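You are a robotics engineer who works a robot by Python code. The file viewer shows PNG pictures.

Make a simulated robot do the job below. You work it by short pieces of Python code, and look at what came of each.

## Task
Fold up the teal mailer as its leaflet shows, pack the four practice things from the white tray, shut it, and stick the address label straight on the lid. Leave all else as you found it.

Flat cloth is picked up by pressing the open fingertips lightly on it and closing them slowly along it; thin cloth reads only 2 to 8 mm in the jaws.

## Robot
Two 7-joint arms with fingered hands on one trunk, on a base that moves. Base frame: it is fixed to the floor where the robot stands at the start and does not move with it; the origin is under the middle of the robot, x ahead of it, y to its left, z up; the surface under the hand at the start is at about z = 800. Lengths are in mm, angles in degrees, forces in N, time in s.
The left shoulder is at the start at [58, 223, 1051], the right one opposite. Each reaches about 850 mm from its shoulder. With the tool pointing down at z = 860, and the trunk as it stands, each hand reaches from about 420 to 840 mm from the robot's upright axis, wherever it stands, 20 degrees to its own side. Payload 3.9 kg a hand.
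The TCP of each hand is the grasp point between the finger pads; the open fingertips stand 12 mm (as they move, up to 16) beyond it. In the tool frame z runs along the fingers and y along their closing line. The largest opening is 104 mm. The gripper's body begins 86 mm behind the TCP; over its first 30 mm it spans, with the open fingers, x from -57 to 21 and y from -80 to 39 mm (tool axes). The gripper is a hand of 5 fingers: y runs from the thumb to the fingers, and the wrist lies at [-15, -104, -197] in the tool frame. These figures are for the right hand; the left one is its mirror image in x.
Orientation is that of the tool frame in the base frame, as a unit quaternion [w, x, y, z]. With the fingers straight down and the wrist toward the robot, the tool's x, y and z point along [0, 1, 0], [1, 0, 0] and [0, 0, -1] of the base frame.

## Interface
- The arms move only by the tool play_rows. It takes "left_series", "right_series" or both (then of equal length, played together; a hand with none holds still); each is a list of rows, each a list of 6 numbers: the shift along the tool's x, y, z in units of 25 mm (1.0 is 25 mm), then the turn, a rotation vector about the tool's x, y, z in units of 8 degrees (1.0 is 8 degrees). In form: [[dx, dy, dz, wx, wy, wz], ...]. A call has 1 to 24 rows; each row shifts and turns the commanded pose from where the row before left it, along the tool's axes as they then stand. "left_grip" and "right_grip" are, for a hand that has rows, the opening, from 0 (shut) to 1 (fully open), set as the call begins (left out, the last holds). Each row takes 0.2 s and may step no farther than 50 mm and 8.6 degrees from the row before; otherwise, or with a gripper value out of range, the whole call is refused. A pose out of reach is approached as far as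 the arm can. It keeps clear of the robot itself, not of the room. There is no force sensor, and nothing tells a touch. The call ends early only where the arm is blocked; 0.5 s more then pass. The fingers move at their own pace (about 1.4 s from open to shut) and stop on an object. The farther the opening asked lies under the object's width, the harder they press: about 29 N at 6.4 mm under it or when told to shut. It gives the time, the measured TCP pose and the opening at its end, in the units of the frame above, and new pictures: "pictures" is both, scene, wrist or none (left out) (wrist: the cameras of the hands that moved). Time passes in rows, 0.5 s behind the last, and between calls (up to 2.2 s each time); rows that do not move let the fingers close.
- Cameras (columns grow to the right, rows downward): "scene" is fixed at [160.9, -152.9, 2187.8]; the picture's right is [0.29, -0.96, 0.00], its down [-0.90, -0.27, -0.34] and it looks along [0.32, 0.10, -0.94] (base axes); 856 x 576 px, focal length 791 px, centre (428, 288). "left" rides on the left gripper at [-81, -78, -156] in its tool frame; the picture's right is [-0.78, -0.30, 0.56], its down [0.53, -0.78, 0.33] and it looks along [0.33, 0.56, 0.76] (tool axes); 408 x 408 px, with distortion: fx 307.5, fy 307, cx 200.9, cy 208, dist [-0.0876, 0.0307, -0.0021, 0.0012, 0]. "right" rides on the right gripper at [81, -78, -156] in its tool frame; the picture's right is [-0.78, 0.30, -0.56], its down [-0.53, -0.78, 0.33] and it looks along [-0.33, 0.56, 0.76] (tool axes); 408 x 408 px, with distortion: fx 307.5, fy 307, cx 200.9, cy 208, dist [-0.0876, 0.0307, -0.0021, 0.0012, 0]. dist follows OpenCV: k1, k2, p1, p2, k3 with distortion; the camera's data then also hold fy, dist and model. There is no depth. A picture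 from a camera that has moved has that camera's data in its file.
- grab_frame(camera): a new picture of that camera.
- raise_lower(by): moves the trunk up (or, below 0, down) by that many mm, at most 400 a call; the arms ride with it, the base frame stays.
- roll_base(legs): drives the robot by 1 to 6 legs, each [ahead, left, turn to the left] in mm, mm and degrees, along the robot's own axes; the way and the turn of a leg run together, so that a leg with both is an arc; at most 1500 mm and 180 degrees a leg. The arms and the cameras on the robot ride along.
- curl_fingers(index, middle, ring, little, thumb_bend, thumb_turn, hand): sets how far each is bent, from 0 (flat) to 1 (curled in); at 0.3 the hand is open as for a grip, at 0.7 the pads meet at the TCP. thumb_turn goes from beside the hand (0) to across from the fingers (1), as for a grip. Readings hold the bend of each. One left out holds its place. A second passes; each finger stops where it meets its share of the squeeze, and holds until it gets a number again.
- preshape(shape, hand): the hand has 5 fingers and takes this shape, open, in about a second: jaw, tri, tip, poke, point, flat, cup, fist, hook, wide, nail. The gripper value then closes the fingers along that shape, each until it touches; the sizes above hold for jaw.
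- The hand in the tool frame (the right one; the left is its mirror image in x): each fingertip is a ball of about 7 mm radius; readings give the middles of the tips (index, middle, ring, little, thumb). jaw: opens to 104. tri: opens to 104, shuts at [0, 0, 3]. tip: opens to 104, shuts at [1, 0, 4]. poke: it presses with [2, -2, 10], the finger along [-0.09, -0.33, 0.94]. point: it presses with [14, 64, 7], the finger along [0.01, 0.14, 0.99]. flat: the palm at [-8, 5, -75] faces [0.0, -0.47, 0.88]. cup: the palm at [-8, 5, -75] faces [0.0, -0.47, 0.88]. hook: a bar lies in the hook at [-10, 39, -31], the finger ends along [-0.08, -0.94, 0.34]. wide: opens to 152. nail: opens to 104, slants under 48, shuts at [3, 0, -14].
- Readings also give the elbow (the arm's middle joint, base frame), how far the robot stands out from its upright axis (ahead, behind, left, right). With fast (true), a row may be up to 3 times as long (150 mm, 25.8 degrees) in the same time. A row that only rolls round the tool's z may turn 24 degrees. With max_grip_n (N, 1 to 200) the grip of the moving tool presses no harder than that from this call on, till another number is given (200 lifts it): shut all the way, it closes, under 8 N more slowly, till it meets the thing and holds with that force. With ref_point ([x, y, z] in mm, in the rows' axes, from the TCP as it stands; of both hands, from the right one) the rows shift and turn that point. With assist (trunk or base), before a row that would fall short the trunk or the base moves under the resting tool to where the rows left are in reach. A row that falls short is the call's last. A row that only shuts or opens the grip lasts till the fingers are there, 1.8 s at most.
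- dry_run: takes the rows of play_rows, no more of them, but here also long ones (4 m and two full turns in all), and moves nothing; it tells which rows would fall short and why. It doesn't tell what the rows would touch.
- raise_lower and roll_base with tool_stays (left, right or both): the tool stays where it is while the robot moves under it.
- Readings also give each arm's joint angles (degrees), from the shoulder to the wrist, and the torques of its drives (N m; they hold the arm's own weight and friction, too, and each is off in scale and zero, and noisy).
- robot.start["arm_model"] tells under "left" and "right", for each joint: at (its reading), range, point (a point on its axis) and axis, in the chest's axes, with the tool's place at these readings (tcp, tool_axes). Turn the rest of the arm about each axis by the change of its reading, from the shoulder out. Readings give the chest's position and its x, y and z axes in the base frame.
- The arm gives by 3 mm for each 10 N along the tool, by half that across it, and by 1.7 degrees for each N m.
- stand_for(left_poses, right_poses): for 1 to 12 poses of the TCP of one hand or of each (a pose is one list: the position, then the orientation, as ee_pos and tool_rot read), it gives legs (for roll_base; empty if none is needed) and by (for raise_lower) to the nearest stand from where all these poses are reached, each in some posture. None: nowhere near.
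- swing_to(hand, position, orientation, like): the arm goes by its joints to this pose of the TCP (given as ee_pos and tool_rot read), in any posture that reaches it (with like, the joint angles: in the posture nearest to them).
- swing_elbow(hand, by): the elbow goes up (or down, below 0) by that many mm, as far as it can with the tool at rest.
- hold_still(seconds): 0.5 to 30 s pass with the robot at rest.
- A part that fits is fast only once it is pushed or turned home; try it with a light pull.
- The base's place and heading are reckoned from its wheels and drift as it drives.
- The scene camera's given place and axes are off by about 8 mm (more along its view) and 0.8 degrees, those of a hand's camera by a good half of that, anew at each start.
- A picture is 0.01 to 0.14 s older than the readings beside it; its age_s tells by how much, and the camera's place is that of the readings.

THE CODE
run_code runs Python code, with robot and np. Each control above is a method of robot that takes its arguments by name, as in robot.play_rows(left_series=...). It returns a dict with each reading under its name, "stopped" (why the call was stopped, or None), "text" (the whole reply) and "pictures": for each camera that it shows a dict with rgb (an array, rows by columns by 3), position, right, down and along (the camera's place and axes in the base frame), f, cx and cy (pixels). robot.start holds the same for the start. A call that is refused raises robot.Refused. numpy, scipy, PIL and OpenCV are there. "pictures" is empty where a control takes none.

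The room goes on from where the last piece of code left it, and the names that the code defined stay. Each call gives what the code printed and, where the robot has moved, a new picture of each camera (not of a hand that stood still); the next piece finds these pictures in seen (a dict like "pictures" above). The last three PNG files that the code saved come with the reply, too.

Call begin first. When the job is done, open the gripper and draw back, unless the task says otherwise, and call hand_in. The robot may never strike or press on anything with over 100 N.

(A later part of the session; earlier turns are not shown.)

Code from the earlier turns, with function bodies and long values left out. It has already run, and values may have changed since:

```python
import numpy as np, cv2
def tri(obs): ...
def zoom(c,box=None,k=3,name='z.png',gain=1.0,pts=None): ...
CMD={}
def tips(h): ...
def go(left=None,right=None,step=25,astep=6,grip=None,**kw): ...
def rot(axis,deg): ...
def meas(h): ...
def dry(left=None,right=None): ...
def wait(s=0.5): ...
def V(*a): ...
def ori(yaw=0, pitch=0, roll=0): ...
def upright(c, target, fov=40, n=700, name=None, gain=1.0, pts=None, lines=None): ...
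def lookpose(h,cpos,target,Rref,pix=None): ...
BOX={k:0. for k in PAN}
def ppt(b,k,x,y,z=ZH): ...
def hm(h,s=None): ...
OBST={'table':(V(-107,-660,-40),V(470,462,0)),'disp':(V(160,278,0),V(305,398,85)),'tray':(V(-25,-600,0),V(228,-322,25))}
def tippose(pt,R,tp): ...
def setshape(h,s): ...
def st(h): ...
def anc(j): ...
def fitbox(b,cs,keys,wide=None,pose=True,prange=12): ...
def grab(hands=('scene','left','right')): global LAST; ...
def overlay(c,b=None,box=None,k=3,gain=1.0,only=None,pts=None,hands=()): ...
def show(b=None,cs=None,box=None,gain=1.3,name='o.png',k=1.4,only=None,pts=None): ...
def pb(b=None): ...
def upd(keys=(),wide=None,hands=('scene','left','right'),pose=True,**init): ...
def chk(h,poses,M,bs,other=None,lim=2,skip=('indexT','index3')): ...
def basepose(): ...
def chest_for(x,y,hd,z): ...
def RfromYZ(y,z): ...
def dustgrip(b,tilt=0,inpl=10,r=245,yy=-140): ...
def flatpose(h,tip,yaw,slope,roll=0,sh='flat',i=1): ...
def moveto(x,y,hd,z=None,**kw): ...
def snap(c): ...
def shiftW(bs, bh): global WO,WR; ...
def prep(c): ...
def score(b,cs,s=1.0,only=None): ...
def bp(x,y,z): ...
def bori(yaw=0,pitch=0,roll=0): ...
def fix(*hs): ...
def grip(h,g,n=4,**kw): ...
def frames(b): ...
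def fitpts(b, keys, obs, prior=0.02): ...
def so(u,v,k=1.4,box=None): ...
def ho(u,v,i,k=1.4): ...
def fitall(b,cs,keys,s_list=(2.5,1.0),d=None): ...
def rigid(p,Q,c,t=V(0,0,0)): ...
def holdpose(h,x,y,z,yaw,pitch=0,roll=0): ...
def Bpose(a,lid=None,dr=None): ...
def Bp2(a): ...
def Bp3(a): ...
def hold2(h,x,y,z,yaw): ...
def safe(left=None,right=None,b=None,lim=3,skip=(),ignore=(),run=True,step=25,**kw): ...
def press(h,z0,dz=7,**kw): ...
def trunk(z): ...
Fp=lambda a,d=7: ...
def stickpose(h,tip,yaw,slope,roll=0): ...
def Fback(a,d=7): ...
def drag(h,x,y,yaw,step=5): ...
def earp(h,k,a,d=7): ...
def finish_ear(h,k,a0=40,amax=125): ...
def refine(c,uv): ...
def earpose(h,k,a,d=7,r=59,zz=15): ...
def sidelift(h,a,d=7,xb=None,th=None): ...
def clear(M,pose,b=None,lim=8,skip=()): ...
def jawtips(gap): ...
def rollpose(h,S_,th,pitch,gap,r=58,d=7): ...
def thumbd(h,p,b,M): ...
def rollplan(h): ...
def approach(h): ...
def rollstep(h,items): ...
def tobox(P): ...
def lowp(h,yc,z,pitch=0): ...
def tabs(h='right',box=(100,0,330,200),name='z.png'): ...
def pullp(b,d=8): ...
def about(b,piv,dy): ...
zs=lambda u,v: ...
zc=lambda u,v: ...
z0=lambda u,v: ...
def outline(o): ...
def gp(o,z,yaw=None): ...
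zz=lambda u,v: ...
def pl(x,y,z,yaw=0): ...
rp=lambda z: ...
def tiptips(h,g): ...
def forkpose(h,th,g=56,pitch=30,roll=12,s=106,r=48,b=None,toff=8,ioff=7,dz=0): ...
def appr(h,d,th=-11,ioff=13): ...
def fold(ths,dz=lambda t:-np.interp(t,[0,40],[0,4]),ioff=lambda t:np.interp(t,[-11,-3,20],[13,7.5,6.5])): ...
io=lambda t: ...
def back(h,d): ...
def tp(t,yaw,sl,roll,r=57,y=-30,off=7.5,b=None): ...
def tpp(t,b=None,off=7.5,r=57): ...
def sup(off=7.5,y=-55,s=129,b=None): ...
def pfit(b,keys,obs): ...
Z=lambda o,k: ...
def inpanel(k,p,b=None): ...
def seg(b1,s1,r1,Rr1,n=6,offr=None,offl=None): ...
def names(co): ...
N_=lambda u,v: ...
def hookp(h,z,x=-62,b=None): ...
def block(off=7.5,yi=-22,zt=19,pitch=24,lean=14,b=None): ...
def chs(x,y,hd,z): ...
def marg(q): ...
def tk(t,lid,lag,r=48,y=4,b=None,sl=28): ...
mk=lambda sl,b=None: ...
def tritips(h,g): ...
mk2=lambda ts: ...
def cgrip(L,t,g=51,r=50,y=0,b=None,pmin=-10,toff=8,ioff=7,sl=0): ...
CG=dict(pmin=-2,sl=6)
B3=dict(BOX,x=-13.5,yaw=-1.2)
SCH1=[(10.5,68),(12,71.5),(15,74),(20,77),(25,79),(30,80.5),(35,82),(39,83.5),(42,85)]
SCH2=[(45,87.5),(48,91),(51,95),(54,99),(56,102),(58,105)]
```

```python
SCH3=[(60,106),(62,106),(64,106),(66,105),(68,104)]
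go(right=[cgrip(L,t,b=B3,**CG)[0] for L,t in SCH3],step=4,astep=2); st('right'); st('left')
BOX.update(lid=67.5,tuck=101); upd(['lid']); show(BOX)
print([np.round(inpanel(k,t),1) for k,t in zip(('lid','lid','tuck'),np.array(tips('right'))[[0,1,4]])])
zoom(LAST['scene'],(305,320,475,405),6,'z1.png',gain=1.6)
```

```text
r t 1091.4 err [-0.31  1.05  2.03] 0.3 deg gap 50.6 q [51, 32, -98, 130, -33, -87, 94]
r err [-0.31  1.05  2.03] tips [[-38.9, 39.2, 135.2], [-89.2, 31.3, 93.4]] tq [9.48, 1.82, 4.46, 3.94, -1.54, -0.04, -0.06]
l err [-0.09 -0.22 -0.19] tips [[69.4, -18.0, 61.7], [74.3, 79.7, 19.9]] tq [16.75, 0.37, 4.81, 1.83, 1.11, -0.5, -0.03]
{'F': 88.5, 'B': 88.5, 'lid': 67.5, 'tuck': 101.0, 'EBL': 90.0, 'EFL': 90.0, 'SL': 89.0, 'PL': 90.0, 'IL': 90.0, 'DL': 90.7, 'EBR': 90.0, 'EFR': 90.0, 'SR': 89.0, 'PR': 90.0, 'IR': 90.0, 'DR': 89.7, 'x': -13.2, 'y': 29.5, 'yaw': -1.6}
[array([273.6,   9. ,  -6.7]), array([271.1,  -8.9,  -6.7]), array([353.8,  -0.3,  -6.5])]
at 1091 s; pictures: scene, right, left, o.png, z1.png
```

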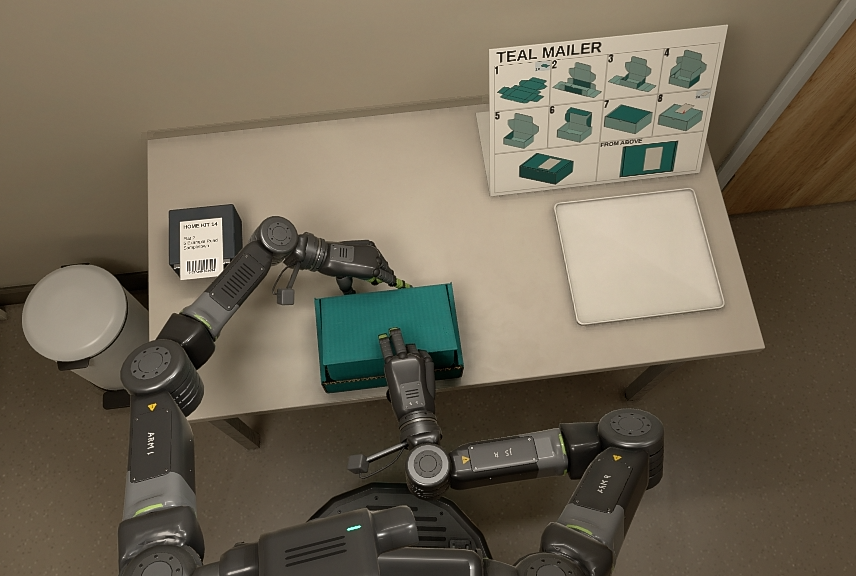

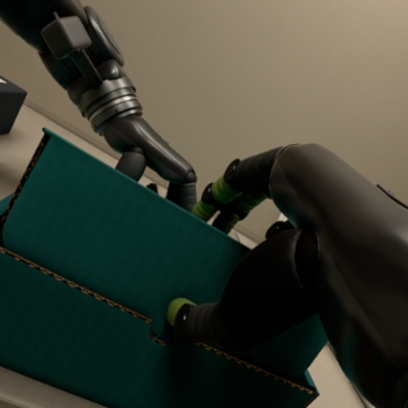

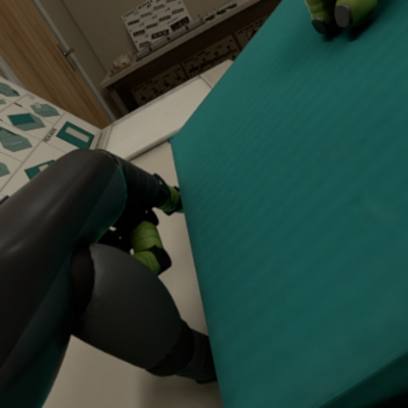

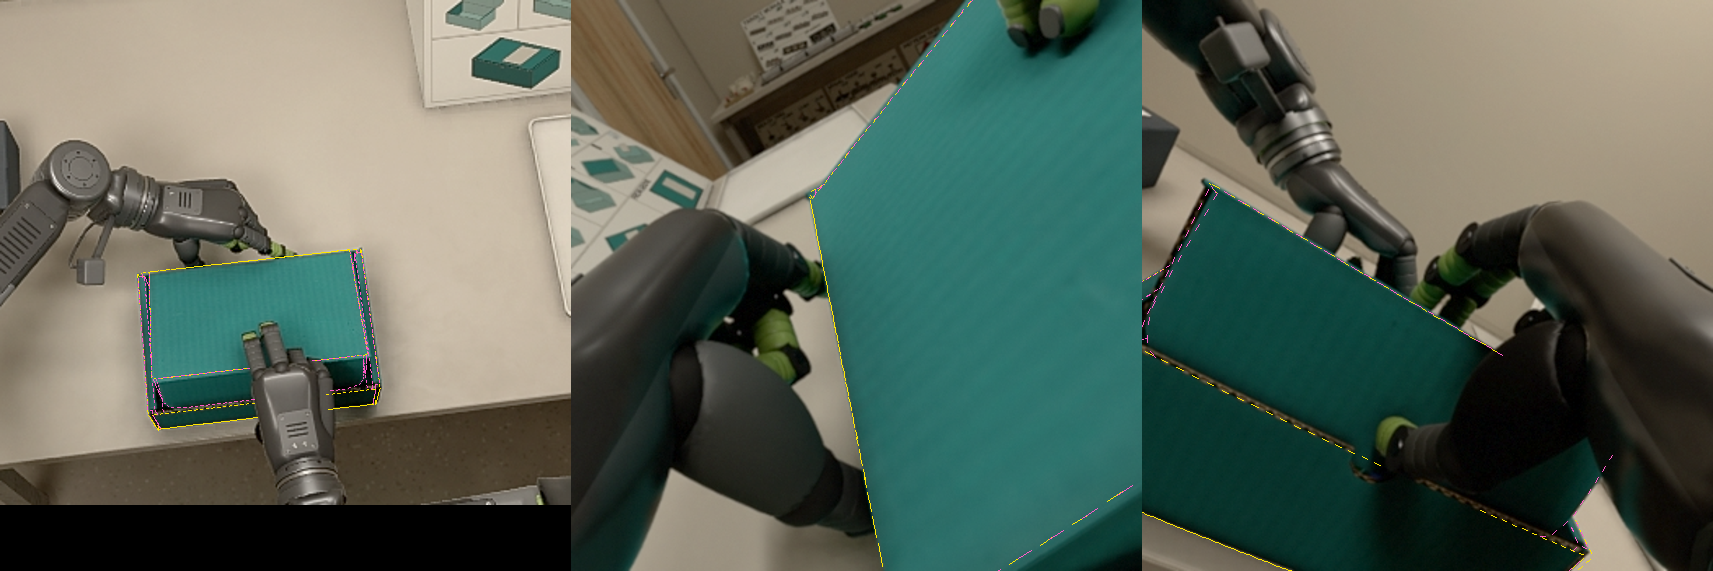

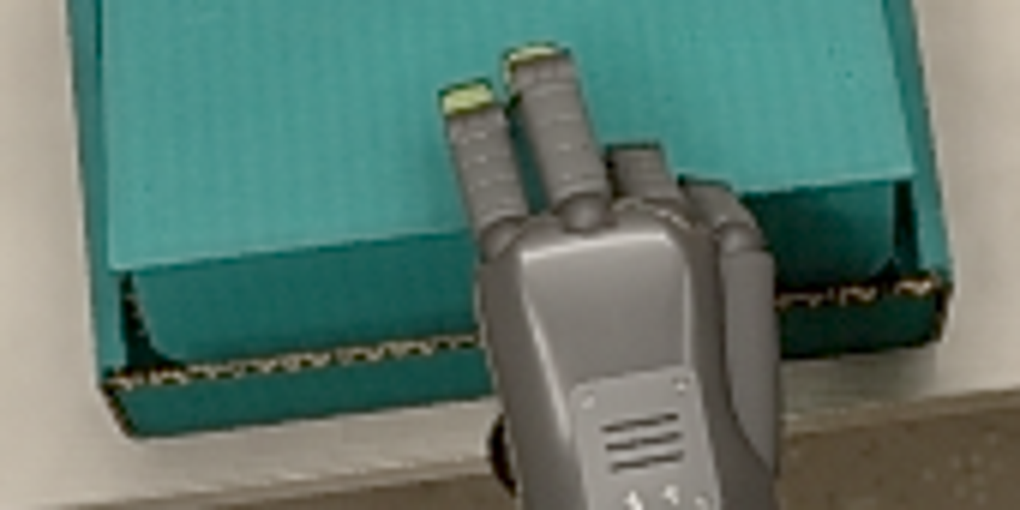

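```python
TT=tritips('right',51); I0=inpanel('lid',CMD['right'][0]+CMD['right'][1]@TT[0],dict(B3,lid=68)); print(I0)
def lidp(L,pi,sl=6,s=None,off=None,b=None):
    b=dict(b or B3,lid=L,tuck=float(np.interp(L,[68,80,91.5],[99,93,87]))); R=ori(b['yaw'],pi); R=rot(R[:,1],sl)@R
    return tippose(ppt(b,'lid',I0[0] if s is None else s,I0[1],I0[2] if off is None else off),R,TT[0]),b
Q=[lidp(L,pi,sl) for L,pi,sl in [(69,38,6),(70,33,5),(71.5,27,4),(73.5,21,3),(76,15,2),(80,10,0)]]
for P,b in Q: print(clear(hm('right'),P,b,lim=4,skip=('indexT','middleT')))
go(right=[P for P,b in Q],step=4,astep=2.5); st('right'); st('left')
BOX.update(lid=79,tuck=93); upd(['lid']); show(BOX)
```

```text
[271.95   8.06  -7.  ]
{'F:thumbT': 2.7, 'lid:ring1': 2.4, 'lid:ring2': 0.5, 'tuck:ring1': 2.4, 'tuck:ring2': 0.5, 'tuck:thumbT': -1.5}
{'tuck:thumbT': 3.4}
{}
{}
{}
{}
r t 1095.2 err [0.88 0.94 1.04] 0.3 deg gap 50.7 q [58, 26, -84, 130, 14, -98, 82]
r err [0.88 0.94 1.04] tips [[-45.9, 38.2, 112.2], [-111.8, 31.8, 101.9]] tq [10.73, -0.97, 4.3, 3.37, -0.83, 0.19, -0.03]
l err [-0.45 -0.05 -0.49] tips [[69.1, -19.5, 61.1], [73.4, 81.8, 17.7]] tq [18.04, 0.67, 5.14, 1.45, 1.02, -0.01, -0.09]
{'F': 88.5, 'B': 88.5, 'lid': 81.5, 'tuck': 93.0, 'EBL': 90.0, 'EFL': 90.0, 'SL': 89.0, 'PL': 90.0, 'IL': 90.0, 'DL': 90.7, 'EBR': 90.0, 'EFR': 90.0, 'SR': 89.0, 'PR': 90.0, 'IR': 90.0, 'DR': 89.7, 'x': -14.7, 'y': 28.6, 'yaw': -1.0}
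at 1095 s; pictures: scene, right, o.png
```

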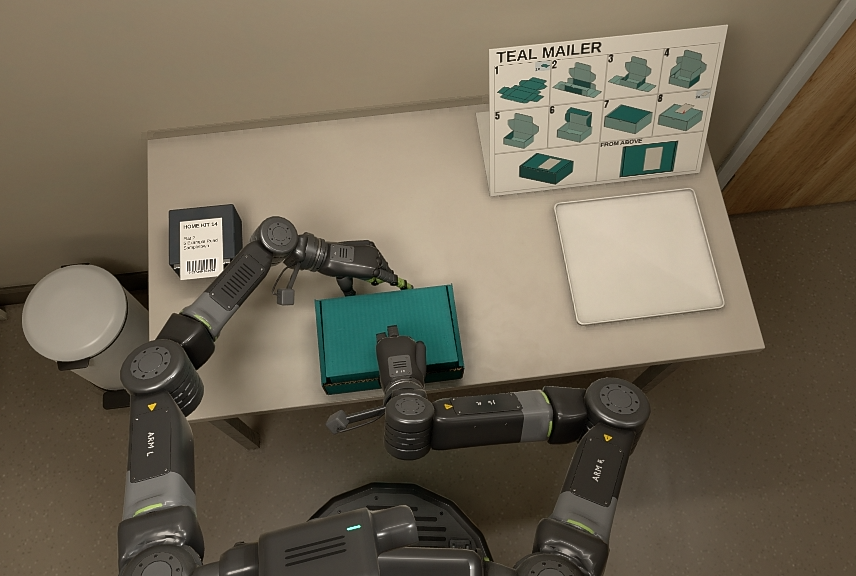

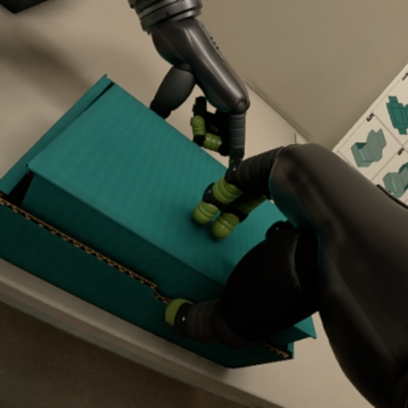

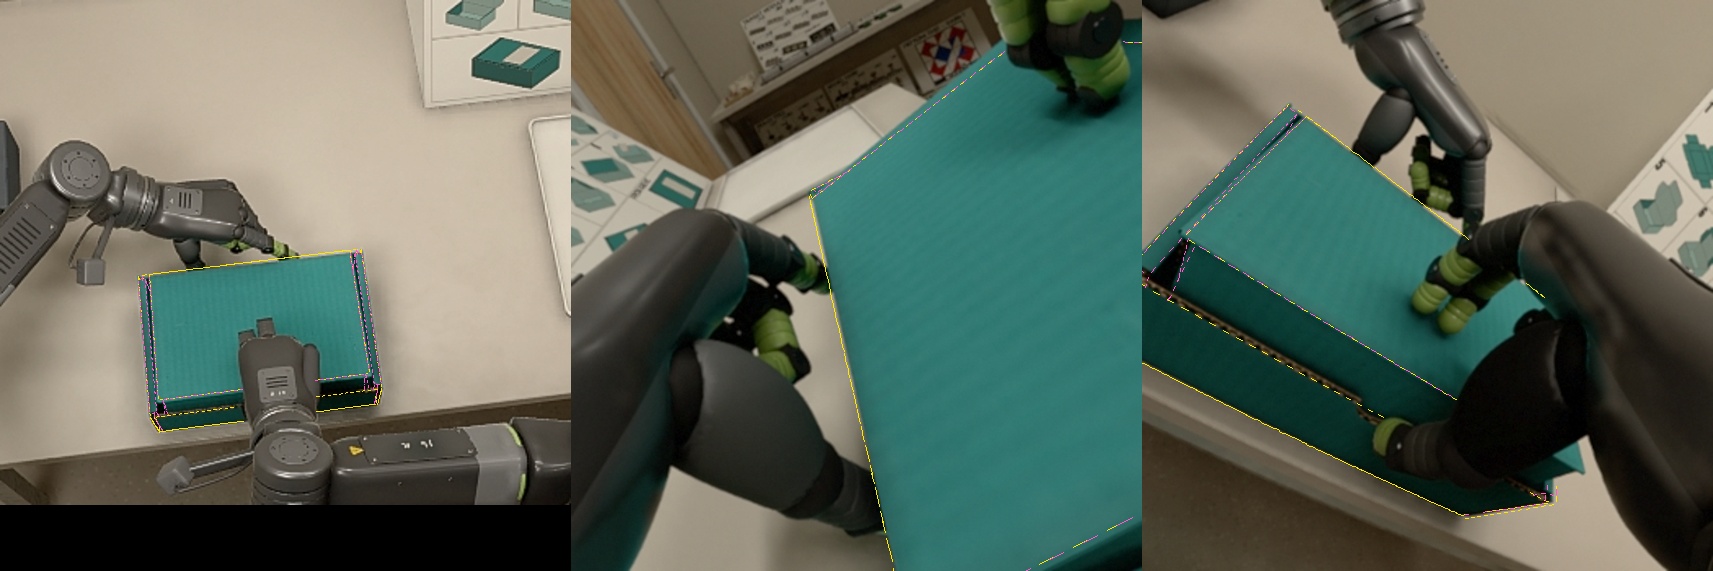

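```python
Q=[lidp(L,8,0) for L in (83,86,89,91,92.5,94)]
go(right=[P for P,b in Q],step=3); wait(1.5); st('right')
BOX.update(lid=92,tuck=87); upd(['lid']); show(BOX,name='o1.png')
p,R=CMD['right']; go(right=[(p+V(0,0,12),R),(p+V(0,0,40),R)],step=5); wait(3)
upd(['lid']); show(BOX)
```

```text
r t 1098.4 err [0.85 1.91 2.24] 0.4 deg gap 51.5 q [56, 27, -86, 127, 12, -95, 83]
r err [-0.03  1.44  1.64] tips [[-51.1, 38.9, 84.8], [-117.3, 32.3, 76.3]] tq [9.23, 0.77, 4.07, 2.39, -0.17, 0.03, 0.0]
{'F': 88.5, 'B': 88.5, 'lid': 92.5, 'tuck': 87.0, 'EBL': 90.0, 'EFL': 90.0, 'SL': 89.0, 'PL': 90.0, 'IL': 90.0, 'DL': 90.7, 'EBR': 90.0, 'EFR': 90.0, 'SR': 89.0, 'PR': 90.0, 'IR': 90.0, 'DR': 89.7, 'x': -16.1, 'y': 28.3, 'yaw': -0.9}
r t 1102.3 err [ 0.3   0.74 -0.66] 0.4 deg gap 51.0 q [59, 26, -81, 130, 18, -100, 81]
{'F': 88.5, 'B': 88.5, 'lid': 90.0, 'tuck': 87.0, 'EBL': 90.0, 'EFL': 90.0, 'SL': 89.0, 'PL': 90.0, 'IL': 90.0, 'DL': 90.7, 'EBR': 90.0, 'EFR': 90.0, 'SR': 89.0, 'PR': 90.0, 'IR': 90.0, 'DR': 89.7, 'x': -15.4, 'y': 28.3, 'yaw': -1.3}
at 1105 s; pictures: scene, right, o1.png, o.png
```

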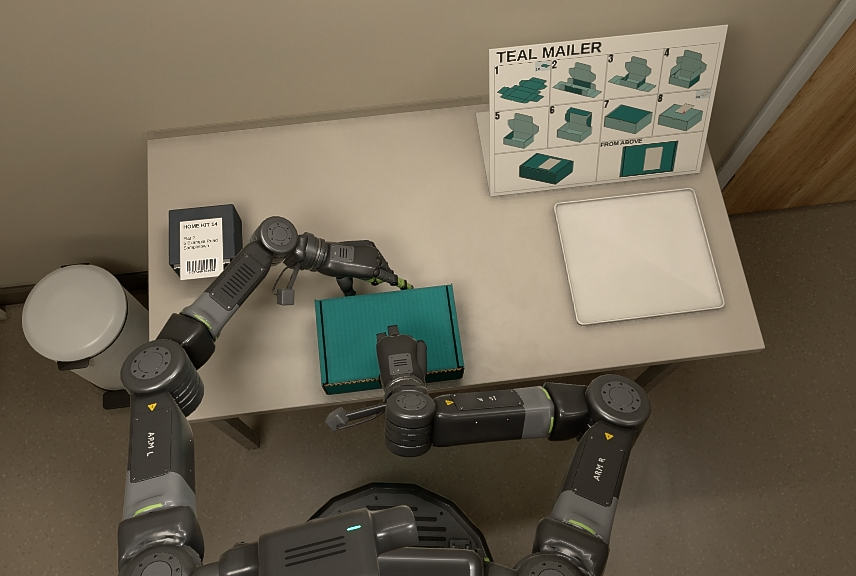

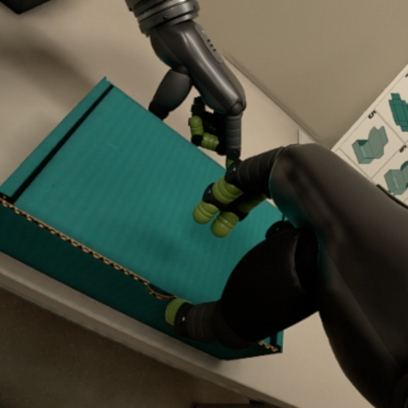

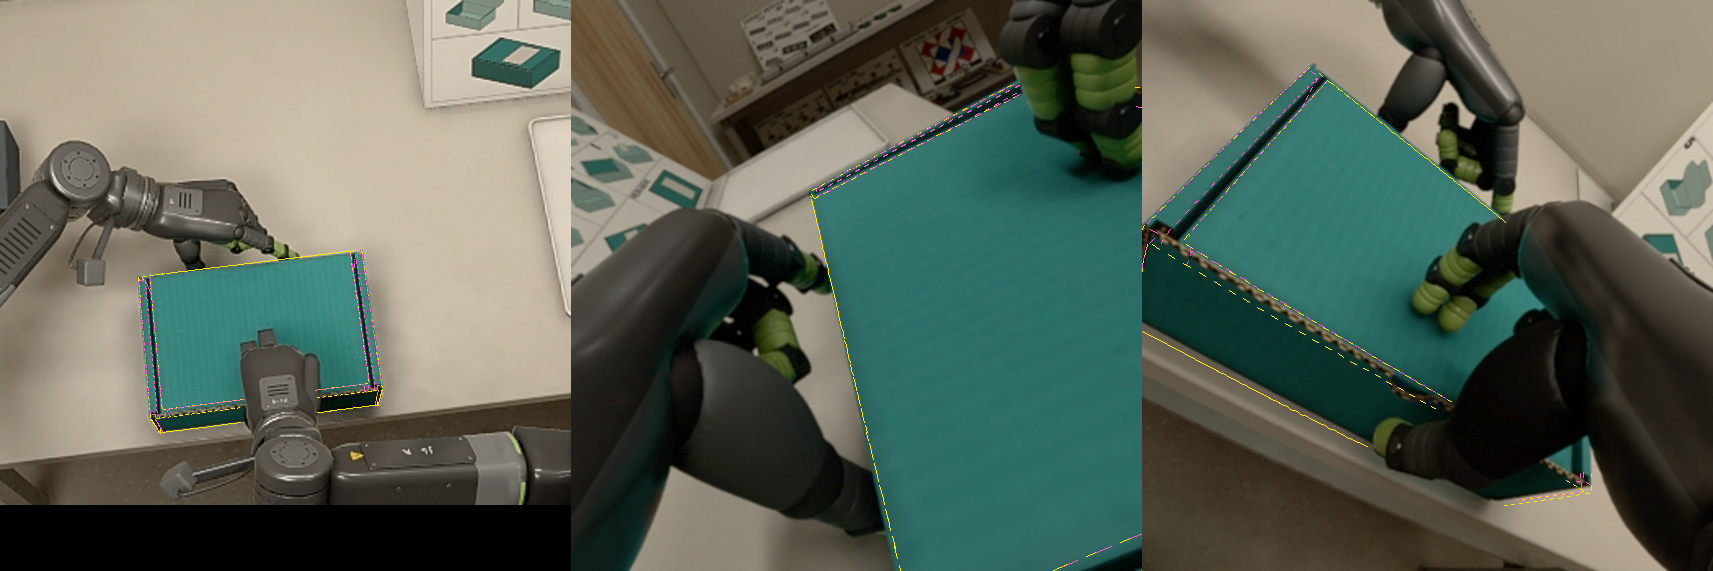

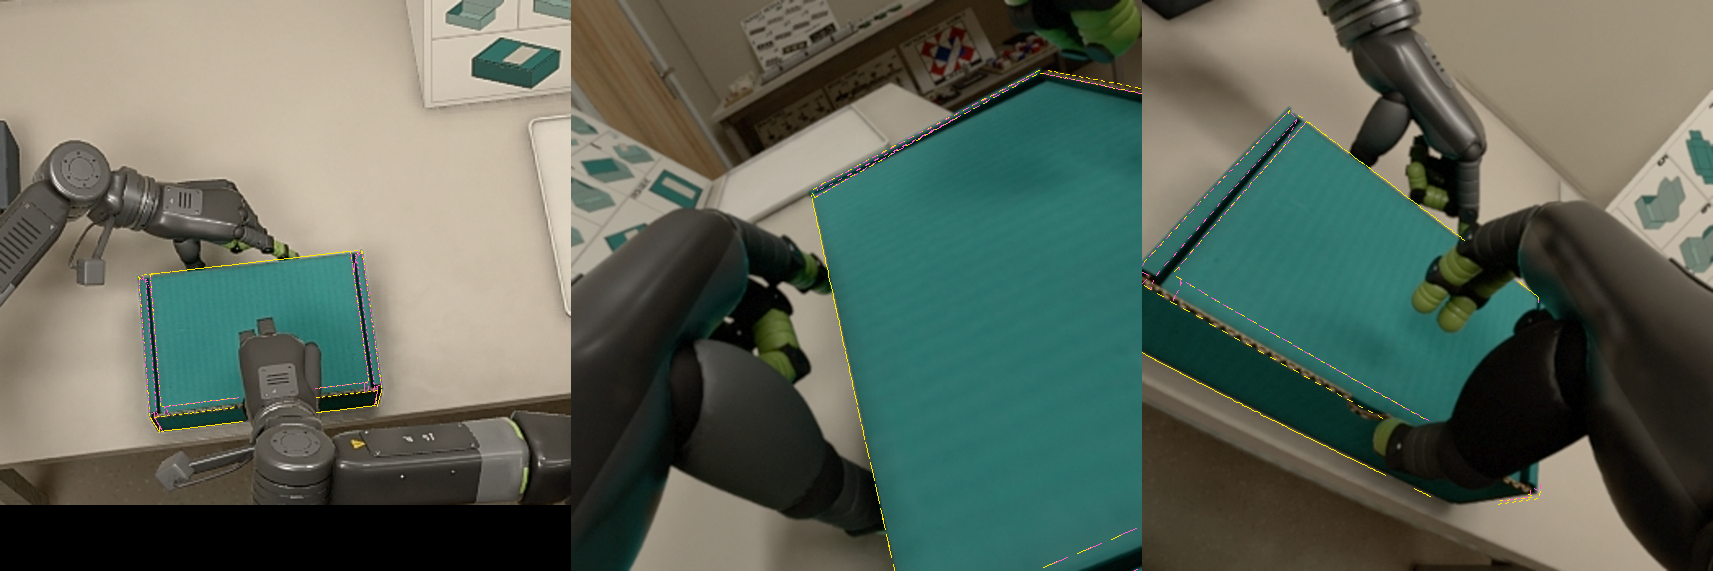

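```python
BOX.update(lid=92,tuck=87)
p,R=CMD['left']; safe(left=[(p+V(14,0,3),R),(p+V(20,30,110),R),(V(40,230,190),R),(V(-30,300,200),ori(-50,20))],lim=-1.5,step=25)
p,R=CMD['right']; go(right=[(p+V(0,-60,50),R),(V(-60,-250,200),ori(10,15))],step=35)
P=lookpose('left',V(-20,300,260),V(170,345,70),ori(0,30),pix=(290,150)); print(P)
safe(left=[P],step=30); wait(.5); D1=snap('left')
u=upright(D1,V(180,345,65),fov=45,n=900,name='z1.png',gain=1.5)
```

```text
l t 1110.3 err [-0.51  0.26 -1.9 ] 0.5 deg gap 92.1 q [71, 93, -82, 132, 83, -23, -1]
r t 1113.6 err [-0.41 -0.1  -2.1 ] 0.4 deg gap 51.0 q [60, 82, -65, 126, 56, -41, 36]
(array([ 67.15, 403.13, 130.35]), array([[-0.13,  0.98,  0.16],
       [ 0.99,  0.12,  0.11],
       [ 0.09,  0.17, -0.98]]))
l t 1116.1 err [-0.21  0.32 -1.25] 0.7 deg gap 92.1 q [70, 76, -85, 122, 29, -66, 77]
at 1117 s; pictures: scene, right, left, z1.png
```

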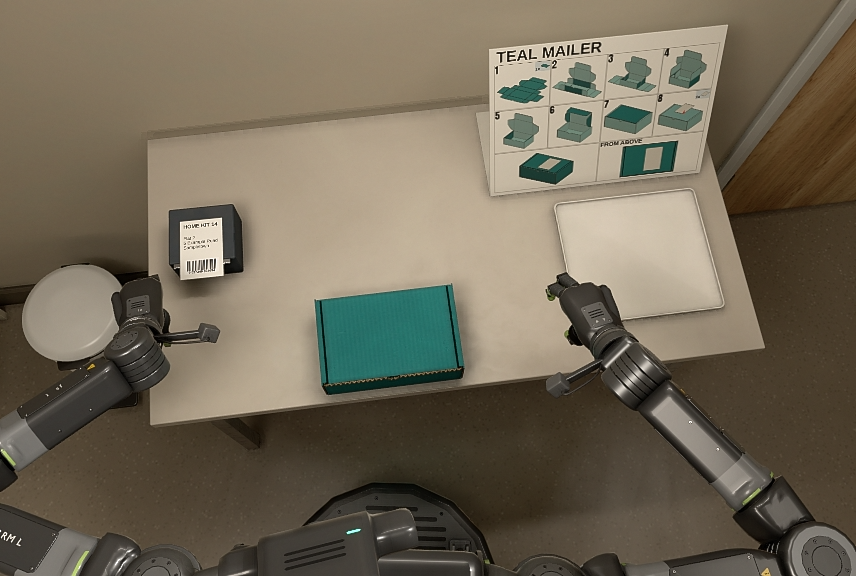

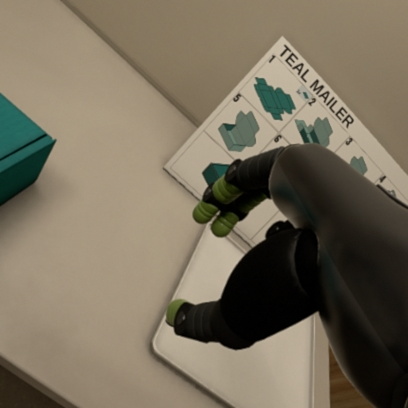

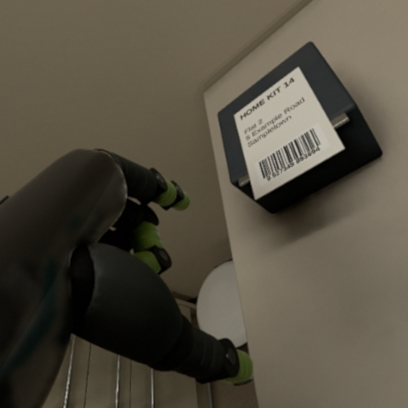

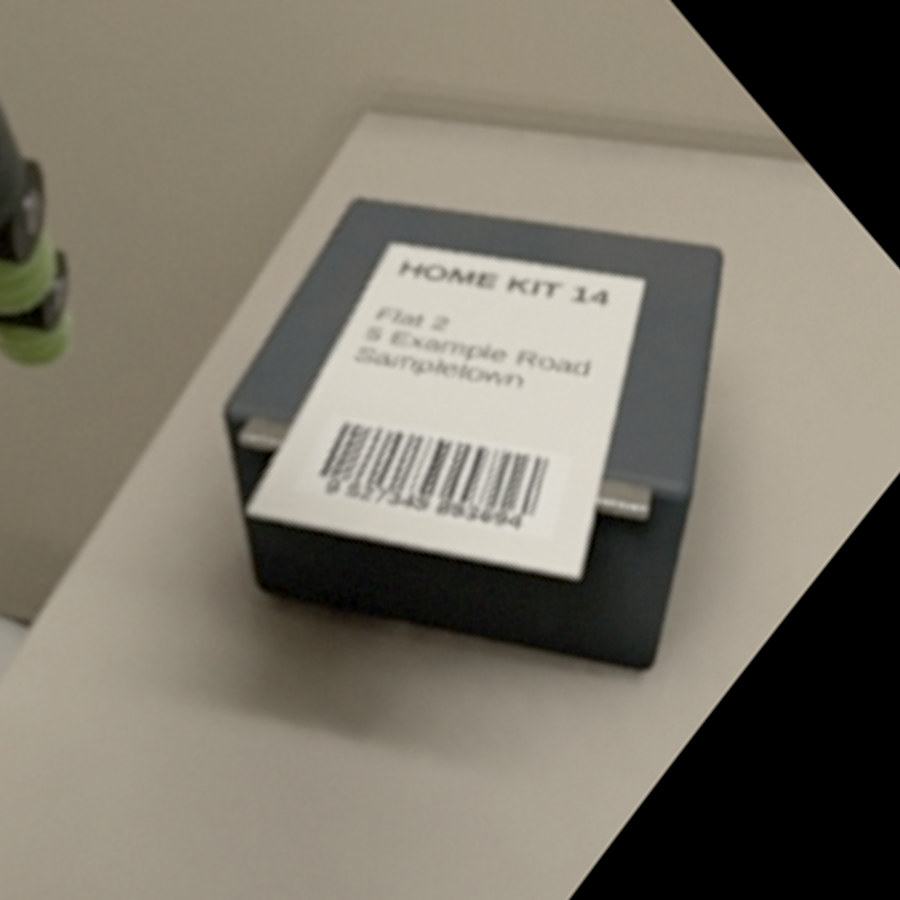

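```python
P=lookpose('left',V(10,215,170),V(165,345,70),ori(0,45),pix=(280,140)); print(P)
safe(left=[P],step=25,lim=10); wait(.5); D2=snap('left'); S=snap('scene')
zoom(D1,(200,30,400,230),5,'z1.png',gain=1.5); zoom(D2,(170,30,390,250),4.5,'z2.png',gain=1.5); zoom(S,(160,195,255,290),10,'z3.png',gain=1.2)
```

```text
(array([ 66.33, 368.8 ,  79.38]), array([[-0.55,  0.79,  0.26],
       [ 0.82,  0.44,  0.37],
       [ 0.18,  0.42, -0.89]]))
l t 1118.8 err [ 1.2  -1.13 -1.38] 0.7 deg gap 92.1 q [64, 53, -93, 115, 8, -104, 104]
at 1119 s; pictures: scene, left, z1.png, z2.png, z3.png
```

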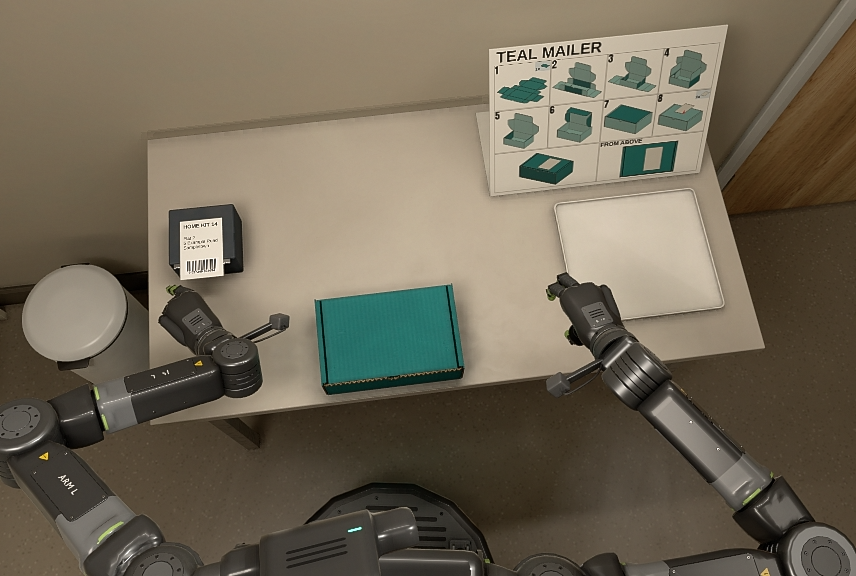

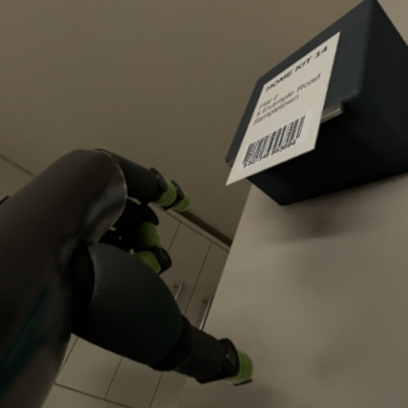

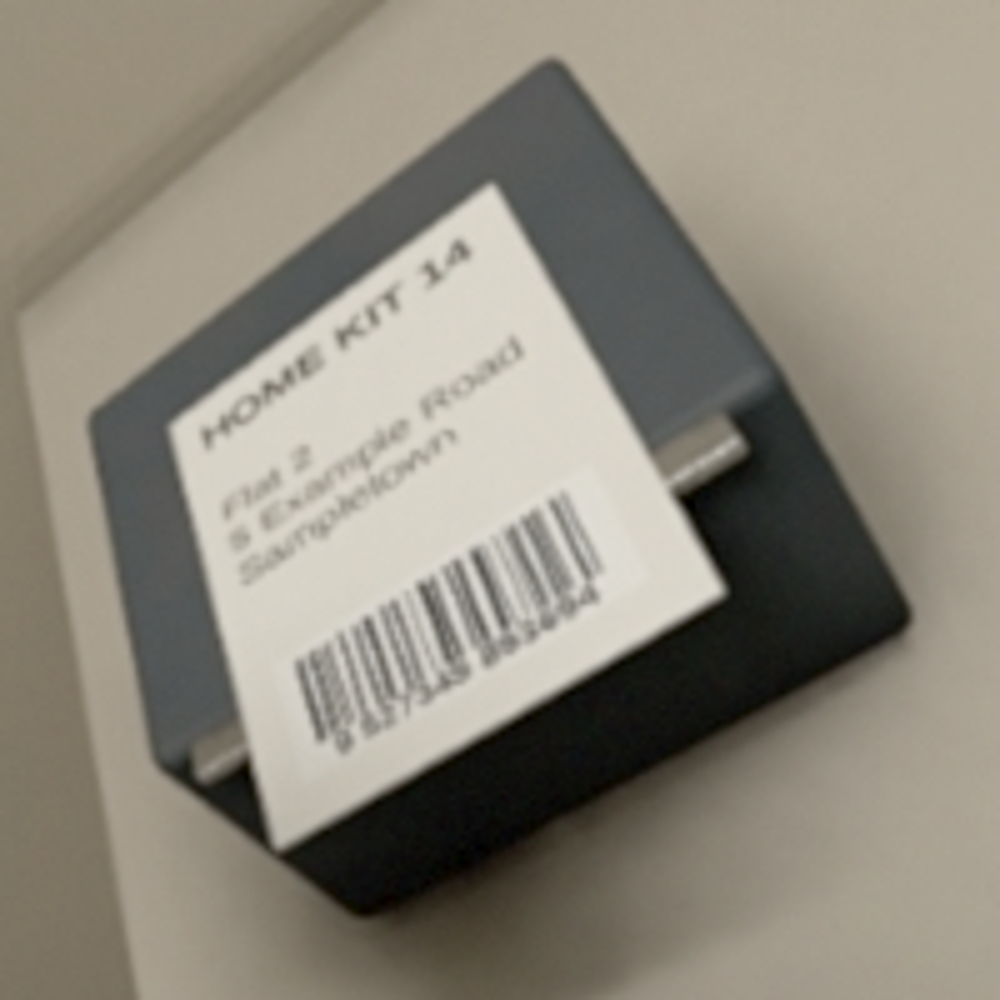

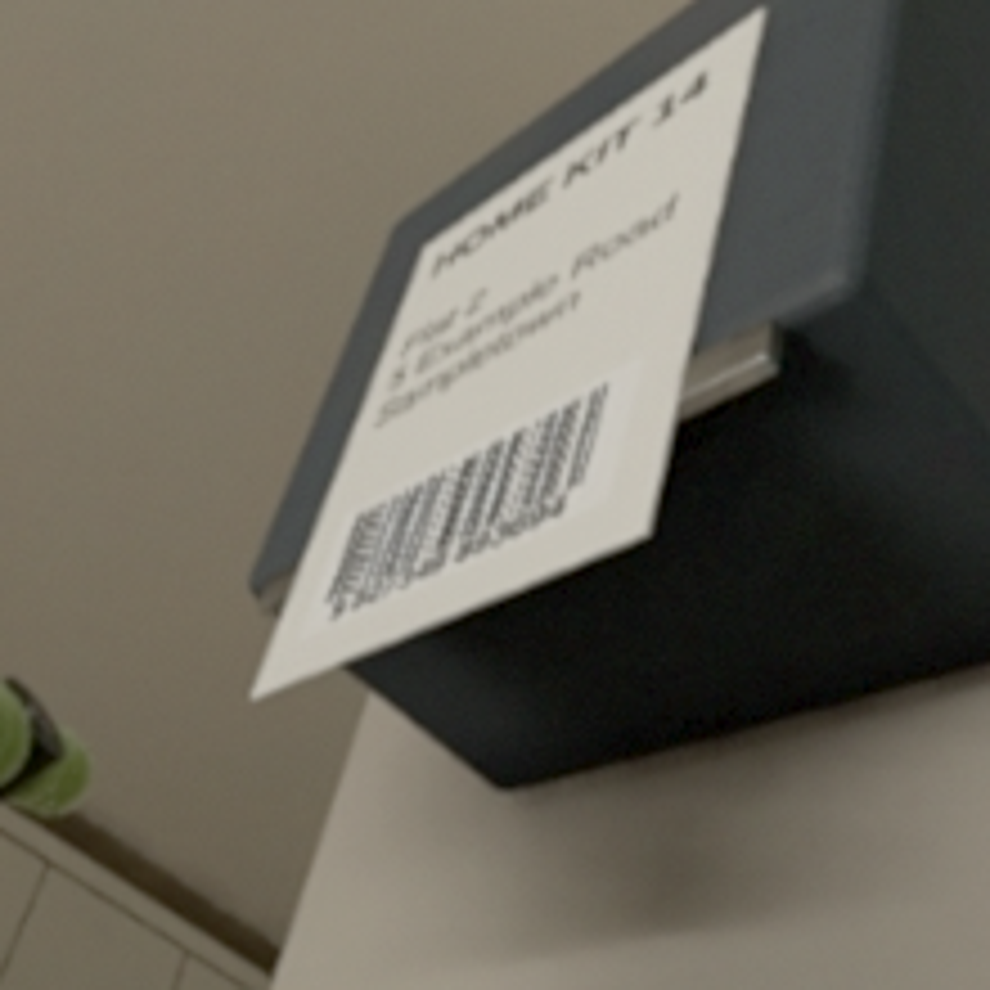

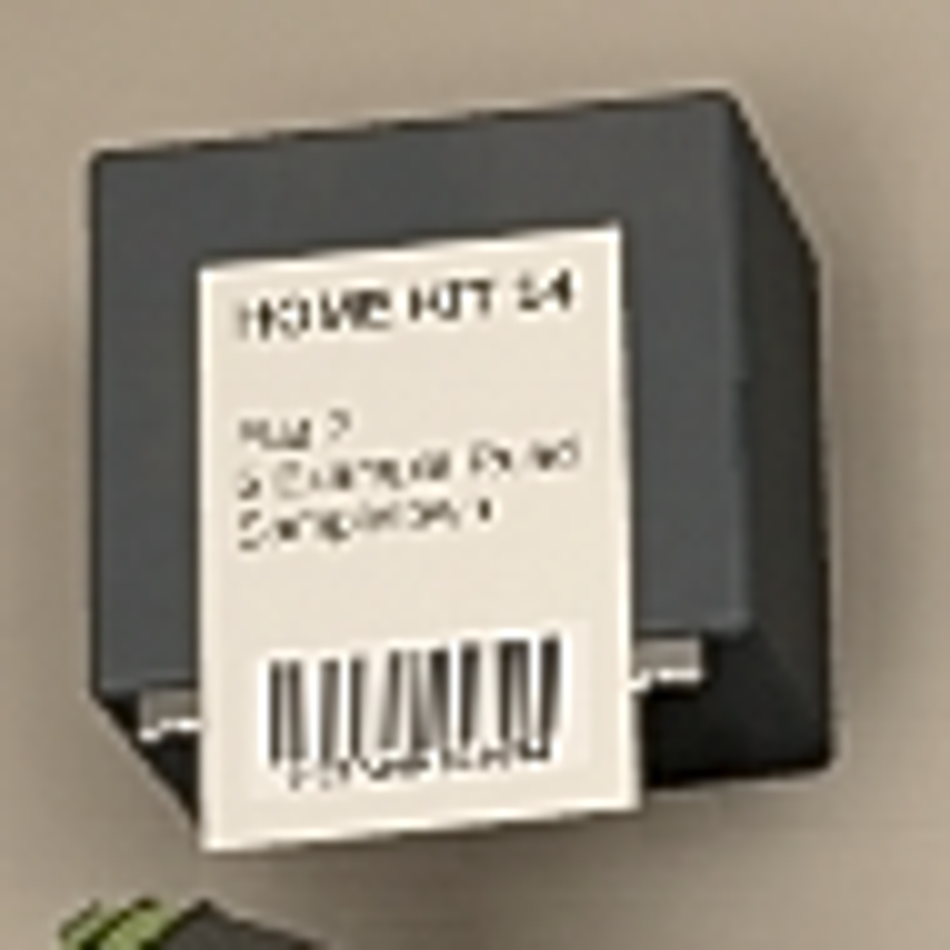

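```python
a1=Z((200,30),5); a2=Z((170,30),4.5); a3=Z((160,195),10)
pts=dict(FL=((166,426),(422,244),(198,269)),FR=((494,181),(769,5),(622,226)),NR=((729,593),(652,536),(640,808)),NL=((279,853),(249,702),(204,853)),
 plateR=((747,450),(778,368),(707,674)),plateL=((200,779),(266,610),(141,738)),botR=((908,622),None,(830,765)),topR=((778,375),(855,290),(752,630)))
LB={}
for k,(u1,u2,u3) in pts.items():
    o_=[(D1,a1(*u1))]+([(D2,a2(*u2))] if u2 else [])
    t3=tri(o_+[(S,a3(*u3))]); t2=tri(o_) if u2 else t3; LB[k]=t3[0]; print(k,t3[0],np.round(t3[1],1),'| hand only',t2[0])
print(np.linalg.norm(LB['FL']-LB['NL']),np.linalg.norm(LB['FR']-LB['NR']),np.linalg.norm(LB['FL']-LB['FR']),np.linalg.norm(LB['NL']-LB['NR']))
d=LB['FL']+LB['FR']-LB['NL']-LB['NR']; print(np.degrees(np.arctan2(d[1],d[0])))
```

```text
FL [250.75 378.77  79.21] [0.5 0.6 0. ] | hand only [251.26 379.06  78.97]
FR [248.82 301.94  77.85] [0.3 0.3 0.1] | hand only [248.62 302.04  77.96]
NR [134.12 305.87  77.43] [0.8 0.6 0.2] | hand only [134.26 306.17  77.32]
NL [136.28 382.59  78.21] [0.5 0.3 0.1] | hand only [135.93 382.33  78.44]
plateR [159.3  293.54  73.92] [1.  1.3 0.5] | hand only [158.18 293.78  74.69]
plateL [162.01 393.52  75.7 ] [0.6 1.2 0.4] | hand only [163.61 394.51  74.77]
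botR [168.3  285.4    3.34] [0.4 0.1] | hand only [168.3  285.4    3.34]
topR [167.08 284.43  74.37] [0.6 0.4 0.2] | hand only [167.59 284.74  74.09]
114.53785741243802 114.76323385658661 76.86158580460926 76.75284510852524
-1.9361574608496042
at 1119 s; pictures: none, as the robot has not moved
```

```python
p,R=CMD['left']; go(left=[(p+V(-40,0,40),R)],step=25)
setshape('left','tri'); grip('left',24/104); wait(1)
p,R=meas('left'); TLb=(np.array(tips('left'))-p)@R; print(np.round(TLb,1).tolist())
NC=(LB['NL']+LB['NR'])/2; LYAW=-1.9; ux=rot([0,0,1],LYAW)@V(1,0,0)
OBST['disp']=(V(167,280,0),V(282,410,77)); OBST['plate']=(V(159.5,292,72),V(168,396,77)); OBST['label']=(V(134,302,77.5),V(251,383,78.5))
def lp(d,dz=0,pitch=63):
    R=ori(LYAW,pitch); return (NC+ux*d+V(0,0,dz)-R[:,2]*3.5,R)
for d in (-40,0,14):
    print(d,clear(hm('left'),lp(d),BOX,lim=25))
Pg=lp(14); print('closed tips',[np.round(Pg[0]+Pg[1]@t-NC,1) for t in tritips('left',0)[[0,1,4]]])
dry(left=[lp(-50,40),lp(-40),lp(14),lp(-100,50)])
```

```text
l t 1120.2 err [ 3.27  0.74 -2.08] 0.8 deg gap 92.1 q [66, 57, -92, 126, 9, -112, 103]
l t 1124.5 err [ 3.59  0.7  -2.18] 0.6 deg gap 23.9 q [66, 57, -92, 126, 9, -112, 103]
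[[-9.2, 19.2, 4.0], [9.2, 19.1, 3.8], [25.0, -6.4, -56.2], [36.2, -7.6, -61.4], [0.2, -20.4, 2.8]]
-40 {}
0 {'disp:indexT': 22.0, 'disp:middleT': 21.7, 'label:index2': 23.3, 'label:index3': 14.8, 'label:indexT': 9.2, 'label:middle3': 15.8, 'label:middleT': 9.2, 'label:thumb3': 16.0, 'label:thumbT': 11.6, 'plate:index3': 22.4, 'plate:indexT': 16.5, 'plate:middle3': 21.9, 'plate:middleT': 16.2}
14 {'disp:index3': 19.0, 'disp:indexT': 12.8, 'disp:middle3': 18.9, 'disp:middleT': 12.7, 'disp:thumbT': 19.7, 'label:index2': 23.3, 'label:index3': 14.8, 'label:indexT': 9.2, 'label:middle3': 15.8, 'label:middleT': 9.2, 'label:ring1': 23.9, 'label:ring2': 19.6, 'label:ring3': 21.6, 'label:thumb2': 14.7, 'label:thumb3': 9.7, 'label:thumbT': 9.5, 'plate:index3': 16.7, 'plate:indexT': 10.8, 'plate:middle3': 17.3, 'plate:middleT': 10.7, 'plate:thumb3': 22.3, 'plate:thumbT': 15.5}
closed tips [array([17.5, -9.1,  6.3]), array([17.8,  8.2,  6.1]), array([10. , -0.8, -6.7])]
every row is in reach
left fingertips at the last pose, as now bent (base frame): [[425.0, 326.0, 944.0], [418.0, 342.0, 944.0], [351.0, 332.0, 947.0], [342.0, 340.0, 949.0], [404.0, 327.0, 909.0]]
at 1126 s; pictures: scene, left
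```

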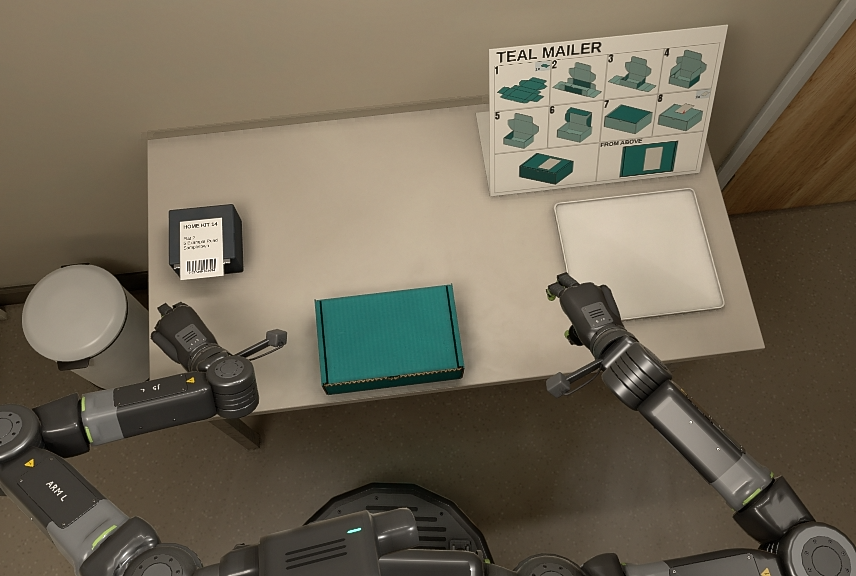

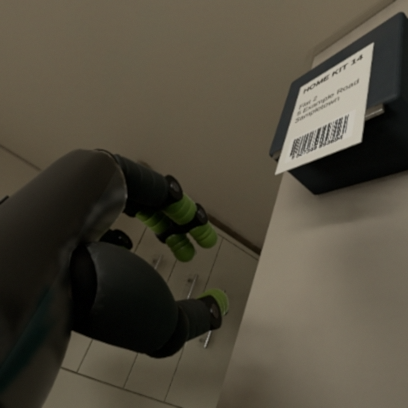

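```python
safe(left=[lp(-60,40),lp(-35,3),lp(-12)],step=20,lim=6); fix('left'); st('left')
c=snap('left'); LC=np.array([LB[k] for k in ('FL','FR','NR','NL')])
zoom(c,(140,90,360,350),4,'z1.png',gain=1.5,pts=np.vstack([LC,np.array(tips('left'))[[0,1,4]]]))
```

```text
l t 1129.2 err [ 1.83 -0.28 -0.11] 0.6 deg gap 24.0 q [56, 58, -109, 99, -58, -80, 136]
l err [-0.23  0.03  0.79] tips [[131.9, 335.1, 95.4], [113.0, 345.2, 60.8]] tq [10.21, 5.79, 5.09, 1.17, -0.6, -0.83, -0.12]
at 1130 s; pictures: scene, left, z1.png
```

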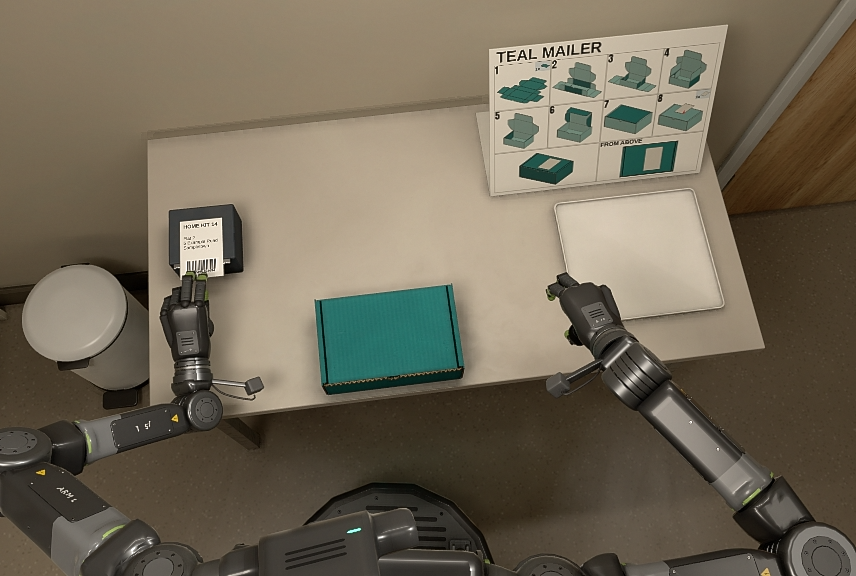

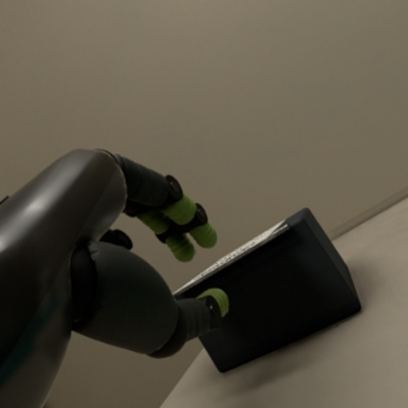

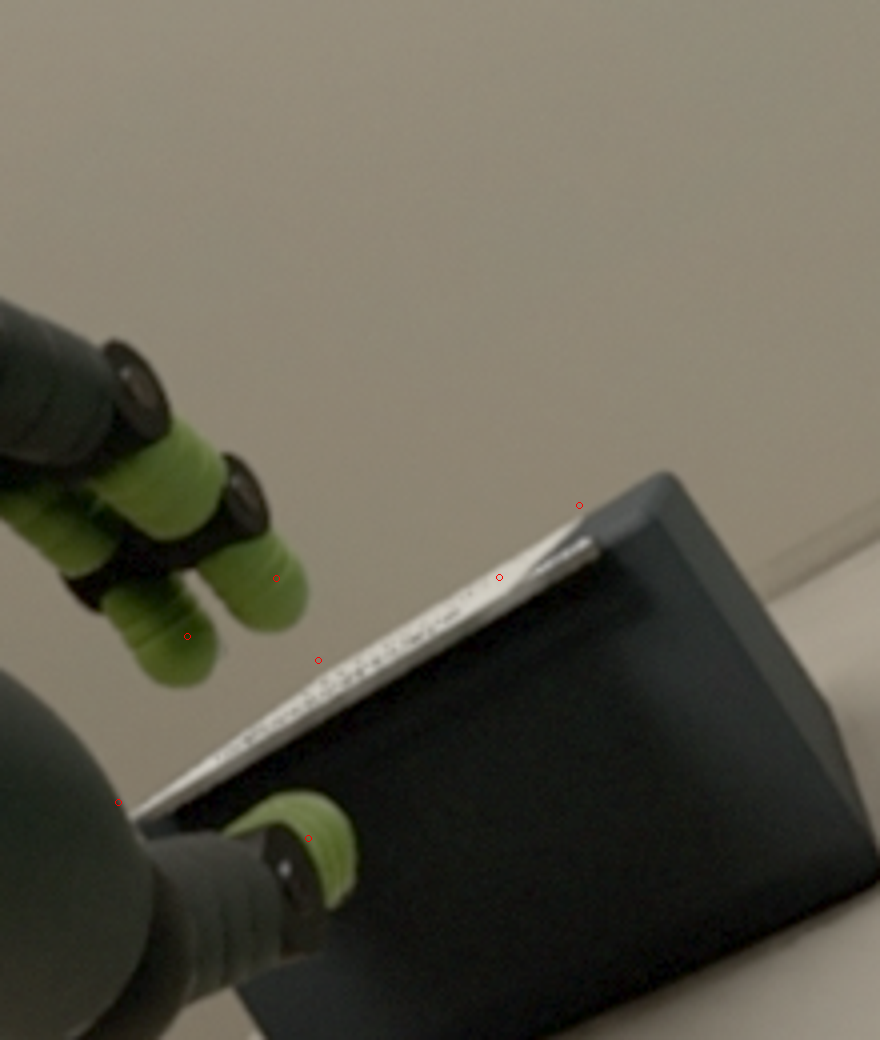

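```python
go(left=[lp(16.5,-1)],step=6); fix('left'); st('left')
go(left=[CMD['left']]*4,grip={'left':8/104},max_grip_n=7); wait(.6); st('left')
c=snap('left'); zoom(c,(140,90,380,350),4,'z1.png',gain=1.5)
go(left=[CMD['left']]*5,grip={'left':0},max_grip_n=7); wait(1); st('left')
c=snap('left'); zoom(c,(140,90,380,350),4,'z2.png',gain=1.5); zoom(snap('scene'),(150,195,265,310),8,'z3.png',gain=1.2)
```

```text
l t 1131.0 err [ 0.79 -0.46 -1.21] 0.2 deg gap 24.0 q [57, 56, -107, 95, -56, -76, 137]
l err [-1.29 -1.13  0.19] tips [[159.3, 333.1, 93.9], [140.5, 343.1, 59.2]] tq [11.67, 5.55, 5.15, 1.02, -0.6, -0.76, -0.1]
l t 1133.4 err [-1.2  -1.17  0.29] 0.1 deg gap 7.4 q [57, 56, -107, 95, -56, -76, 137]
l err [-1.2  -1.17  0.29] tips [[155.7, 334.9, 86.4], [143.9, 342.6, 65.9]] tq [11.38, 5.16, 5.34, 0.75, -0.67, -0.76, -0.08]
l t 1135.8 err [-0.89 -0.99 -0.01] 0.1 deg gap 0.0 q [57, 56, -107, 95, -56, -77, 137]
l err [-0.8  -1.03  0.09] tips [[154.0, 334.0, 82.2], [146.7, 343.5, 70.1]] tq [11.69, 5.06, 5.44, 0.97, -0.77, -0.78, -0.05]
at 1137 s; pictures: scene, left, z1.png, z2.png, z3.png
```

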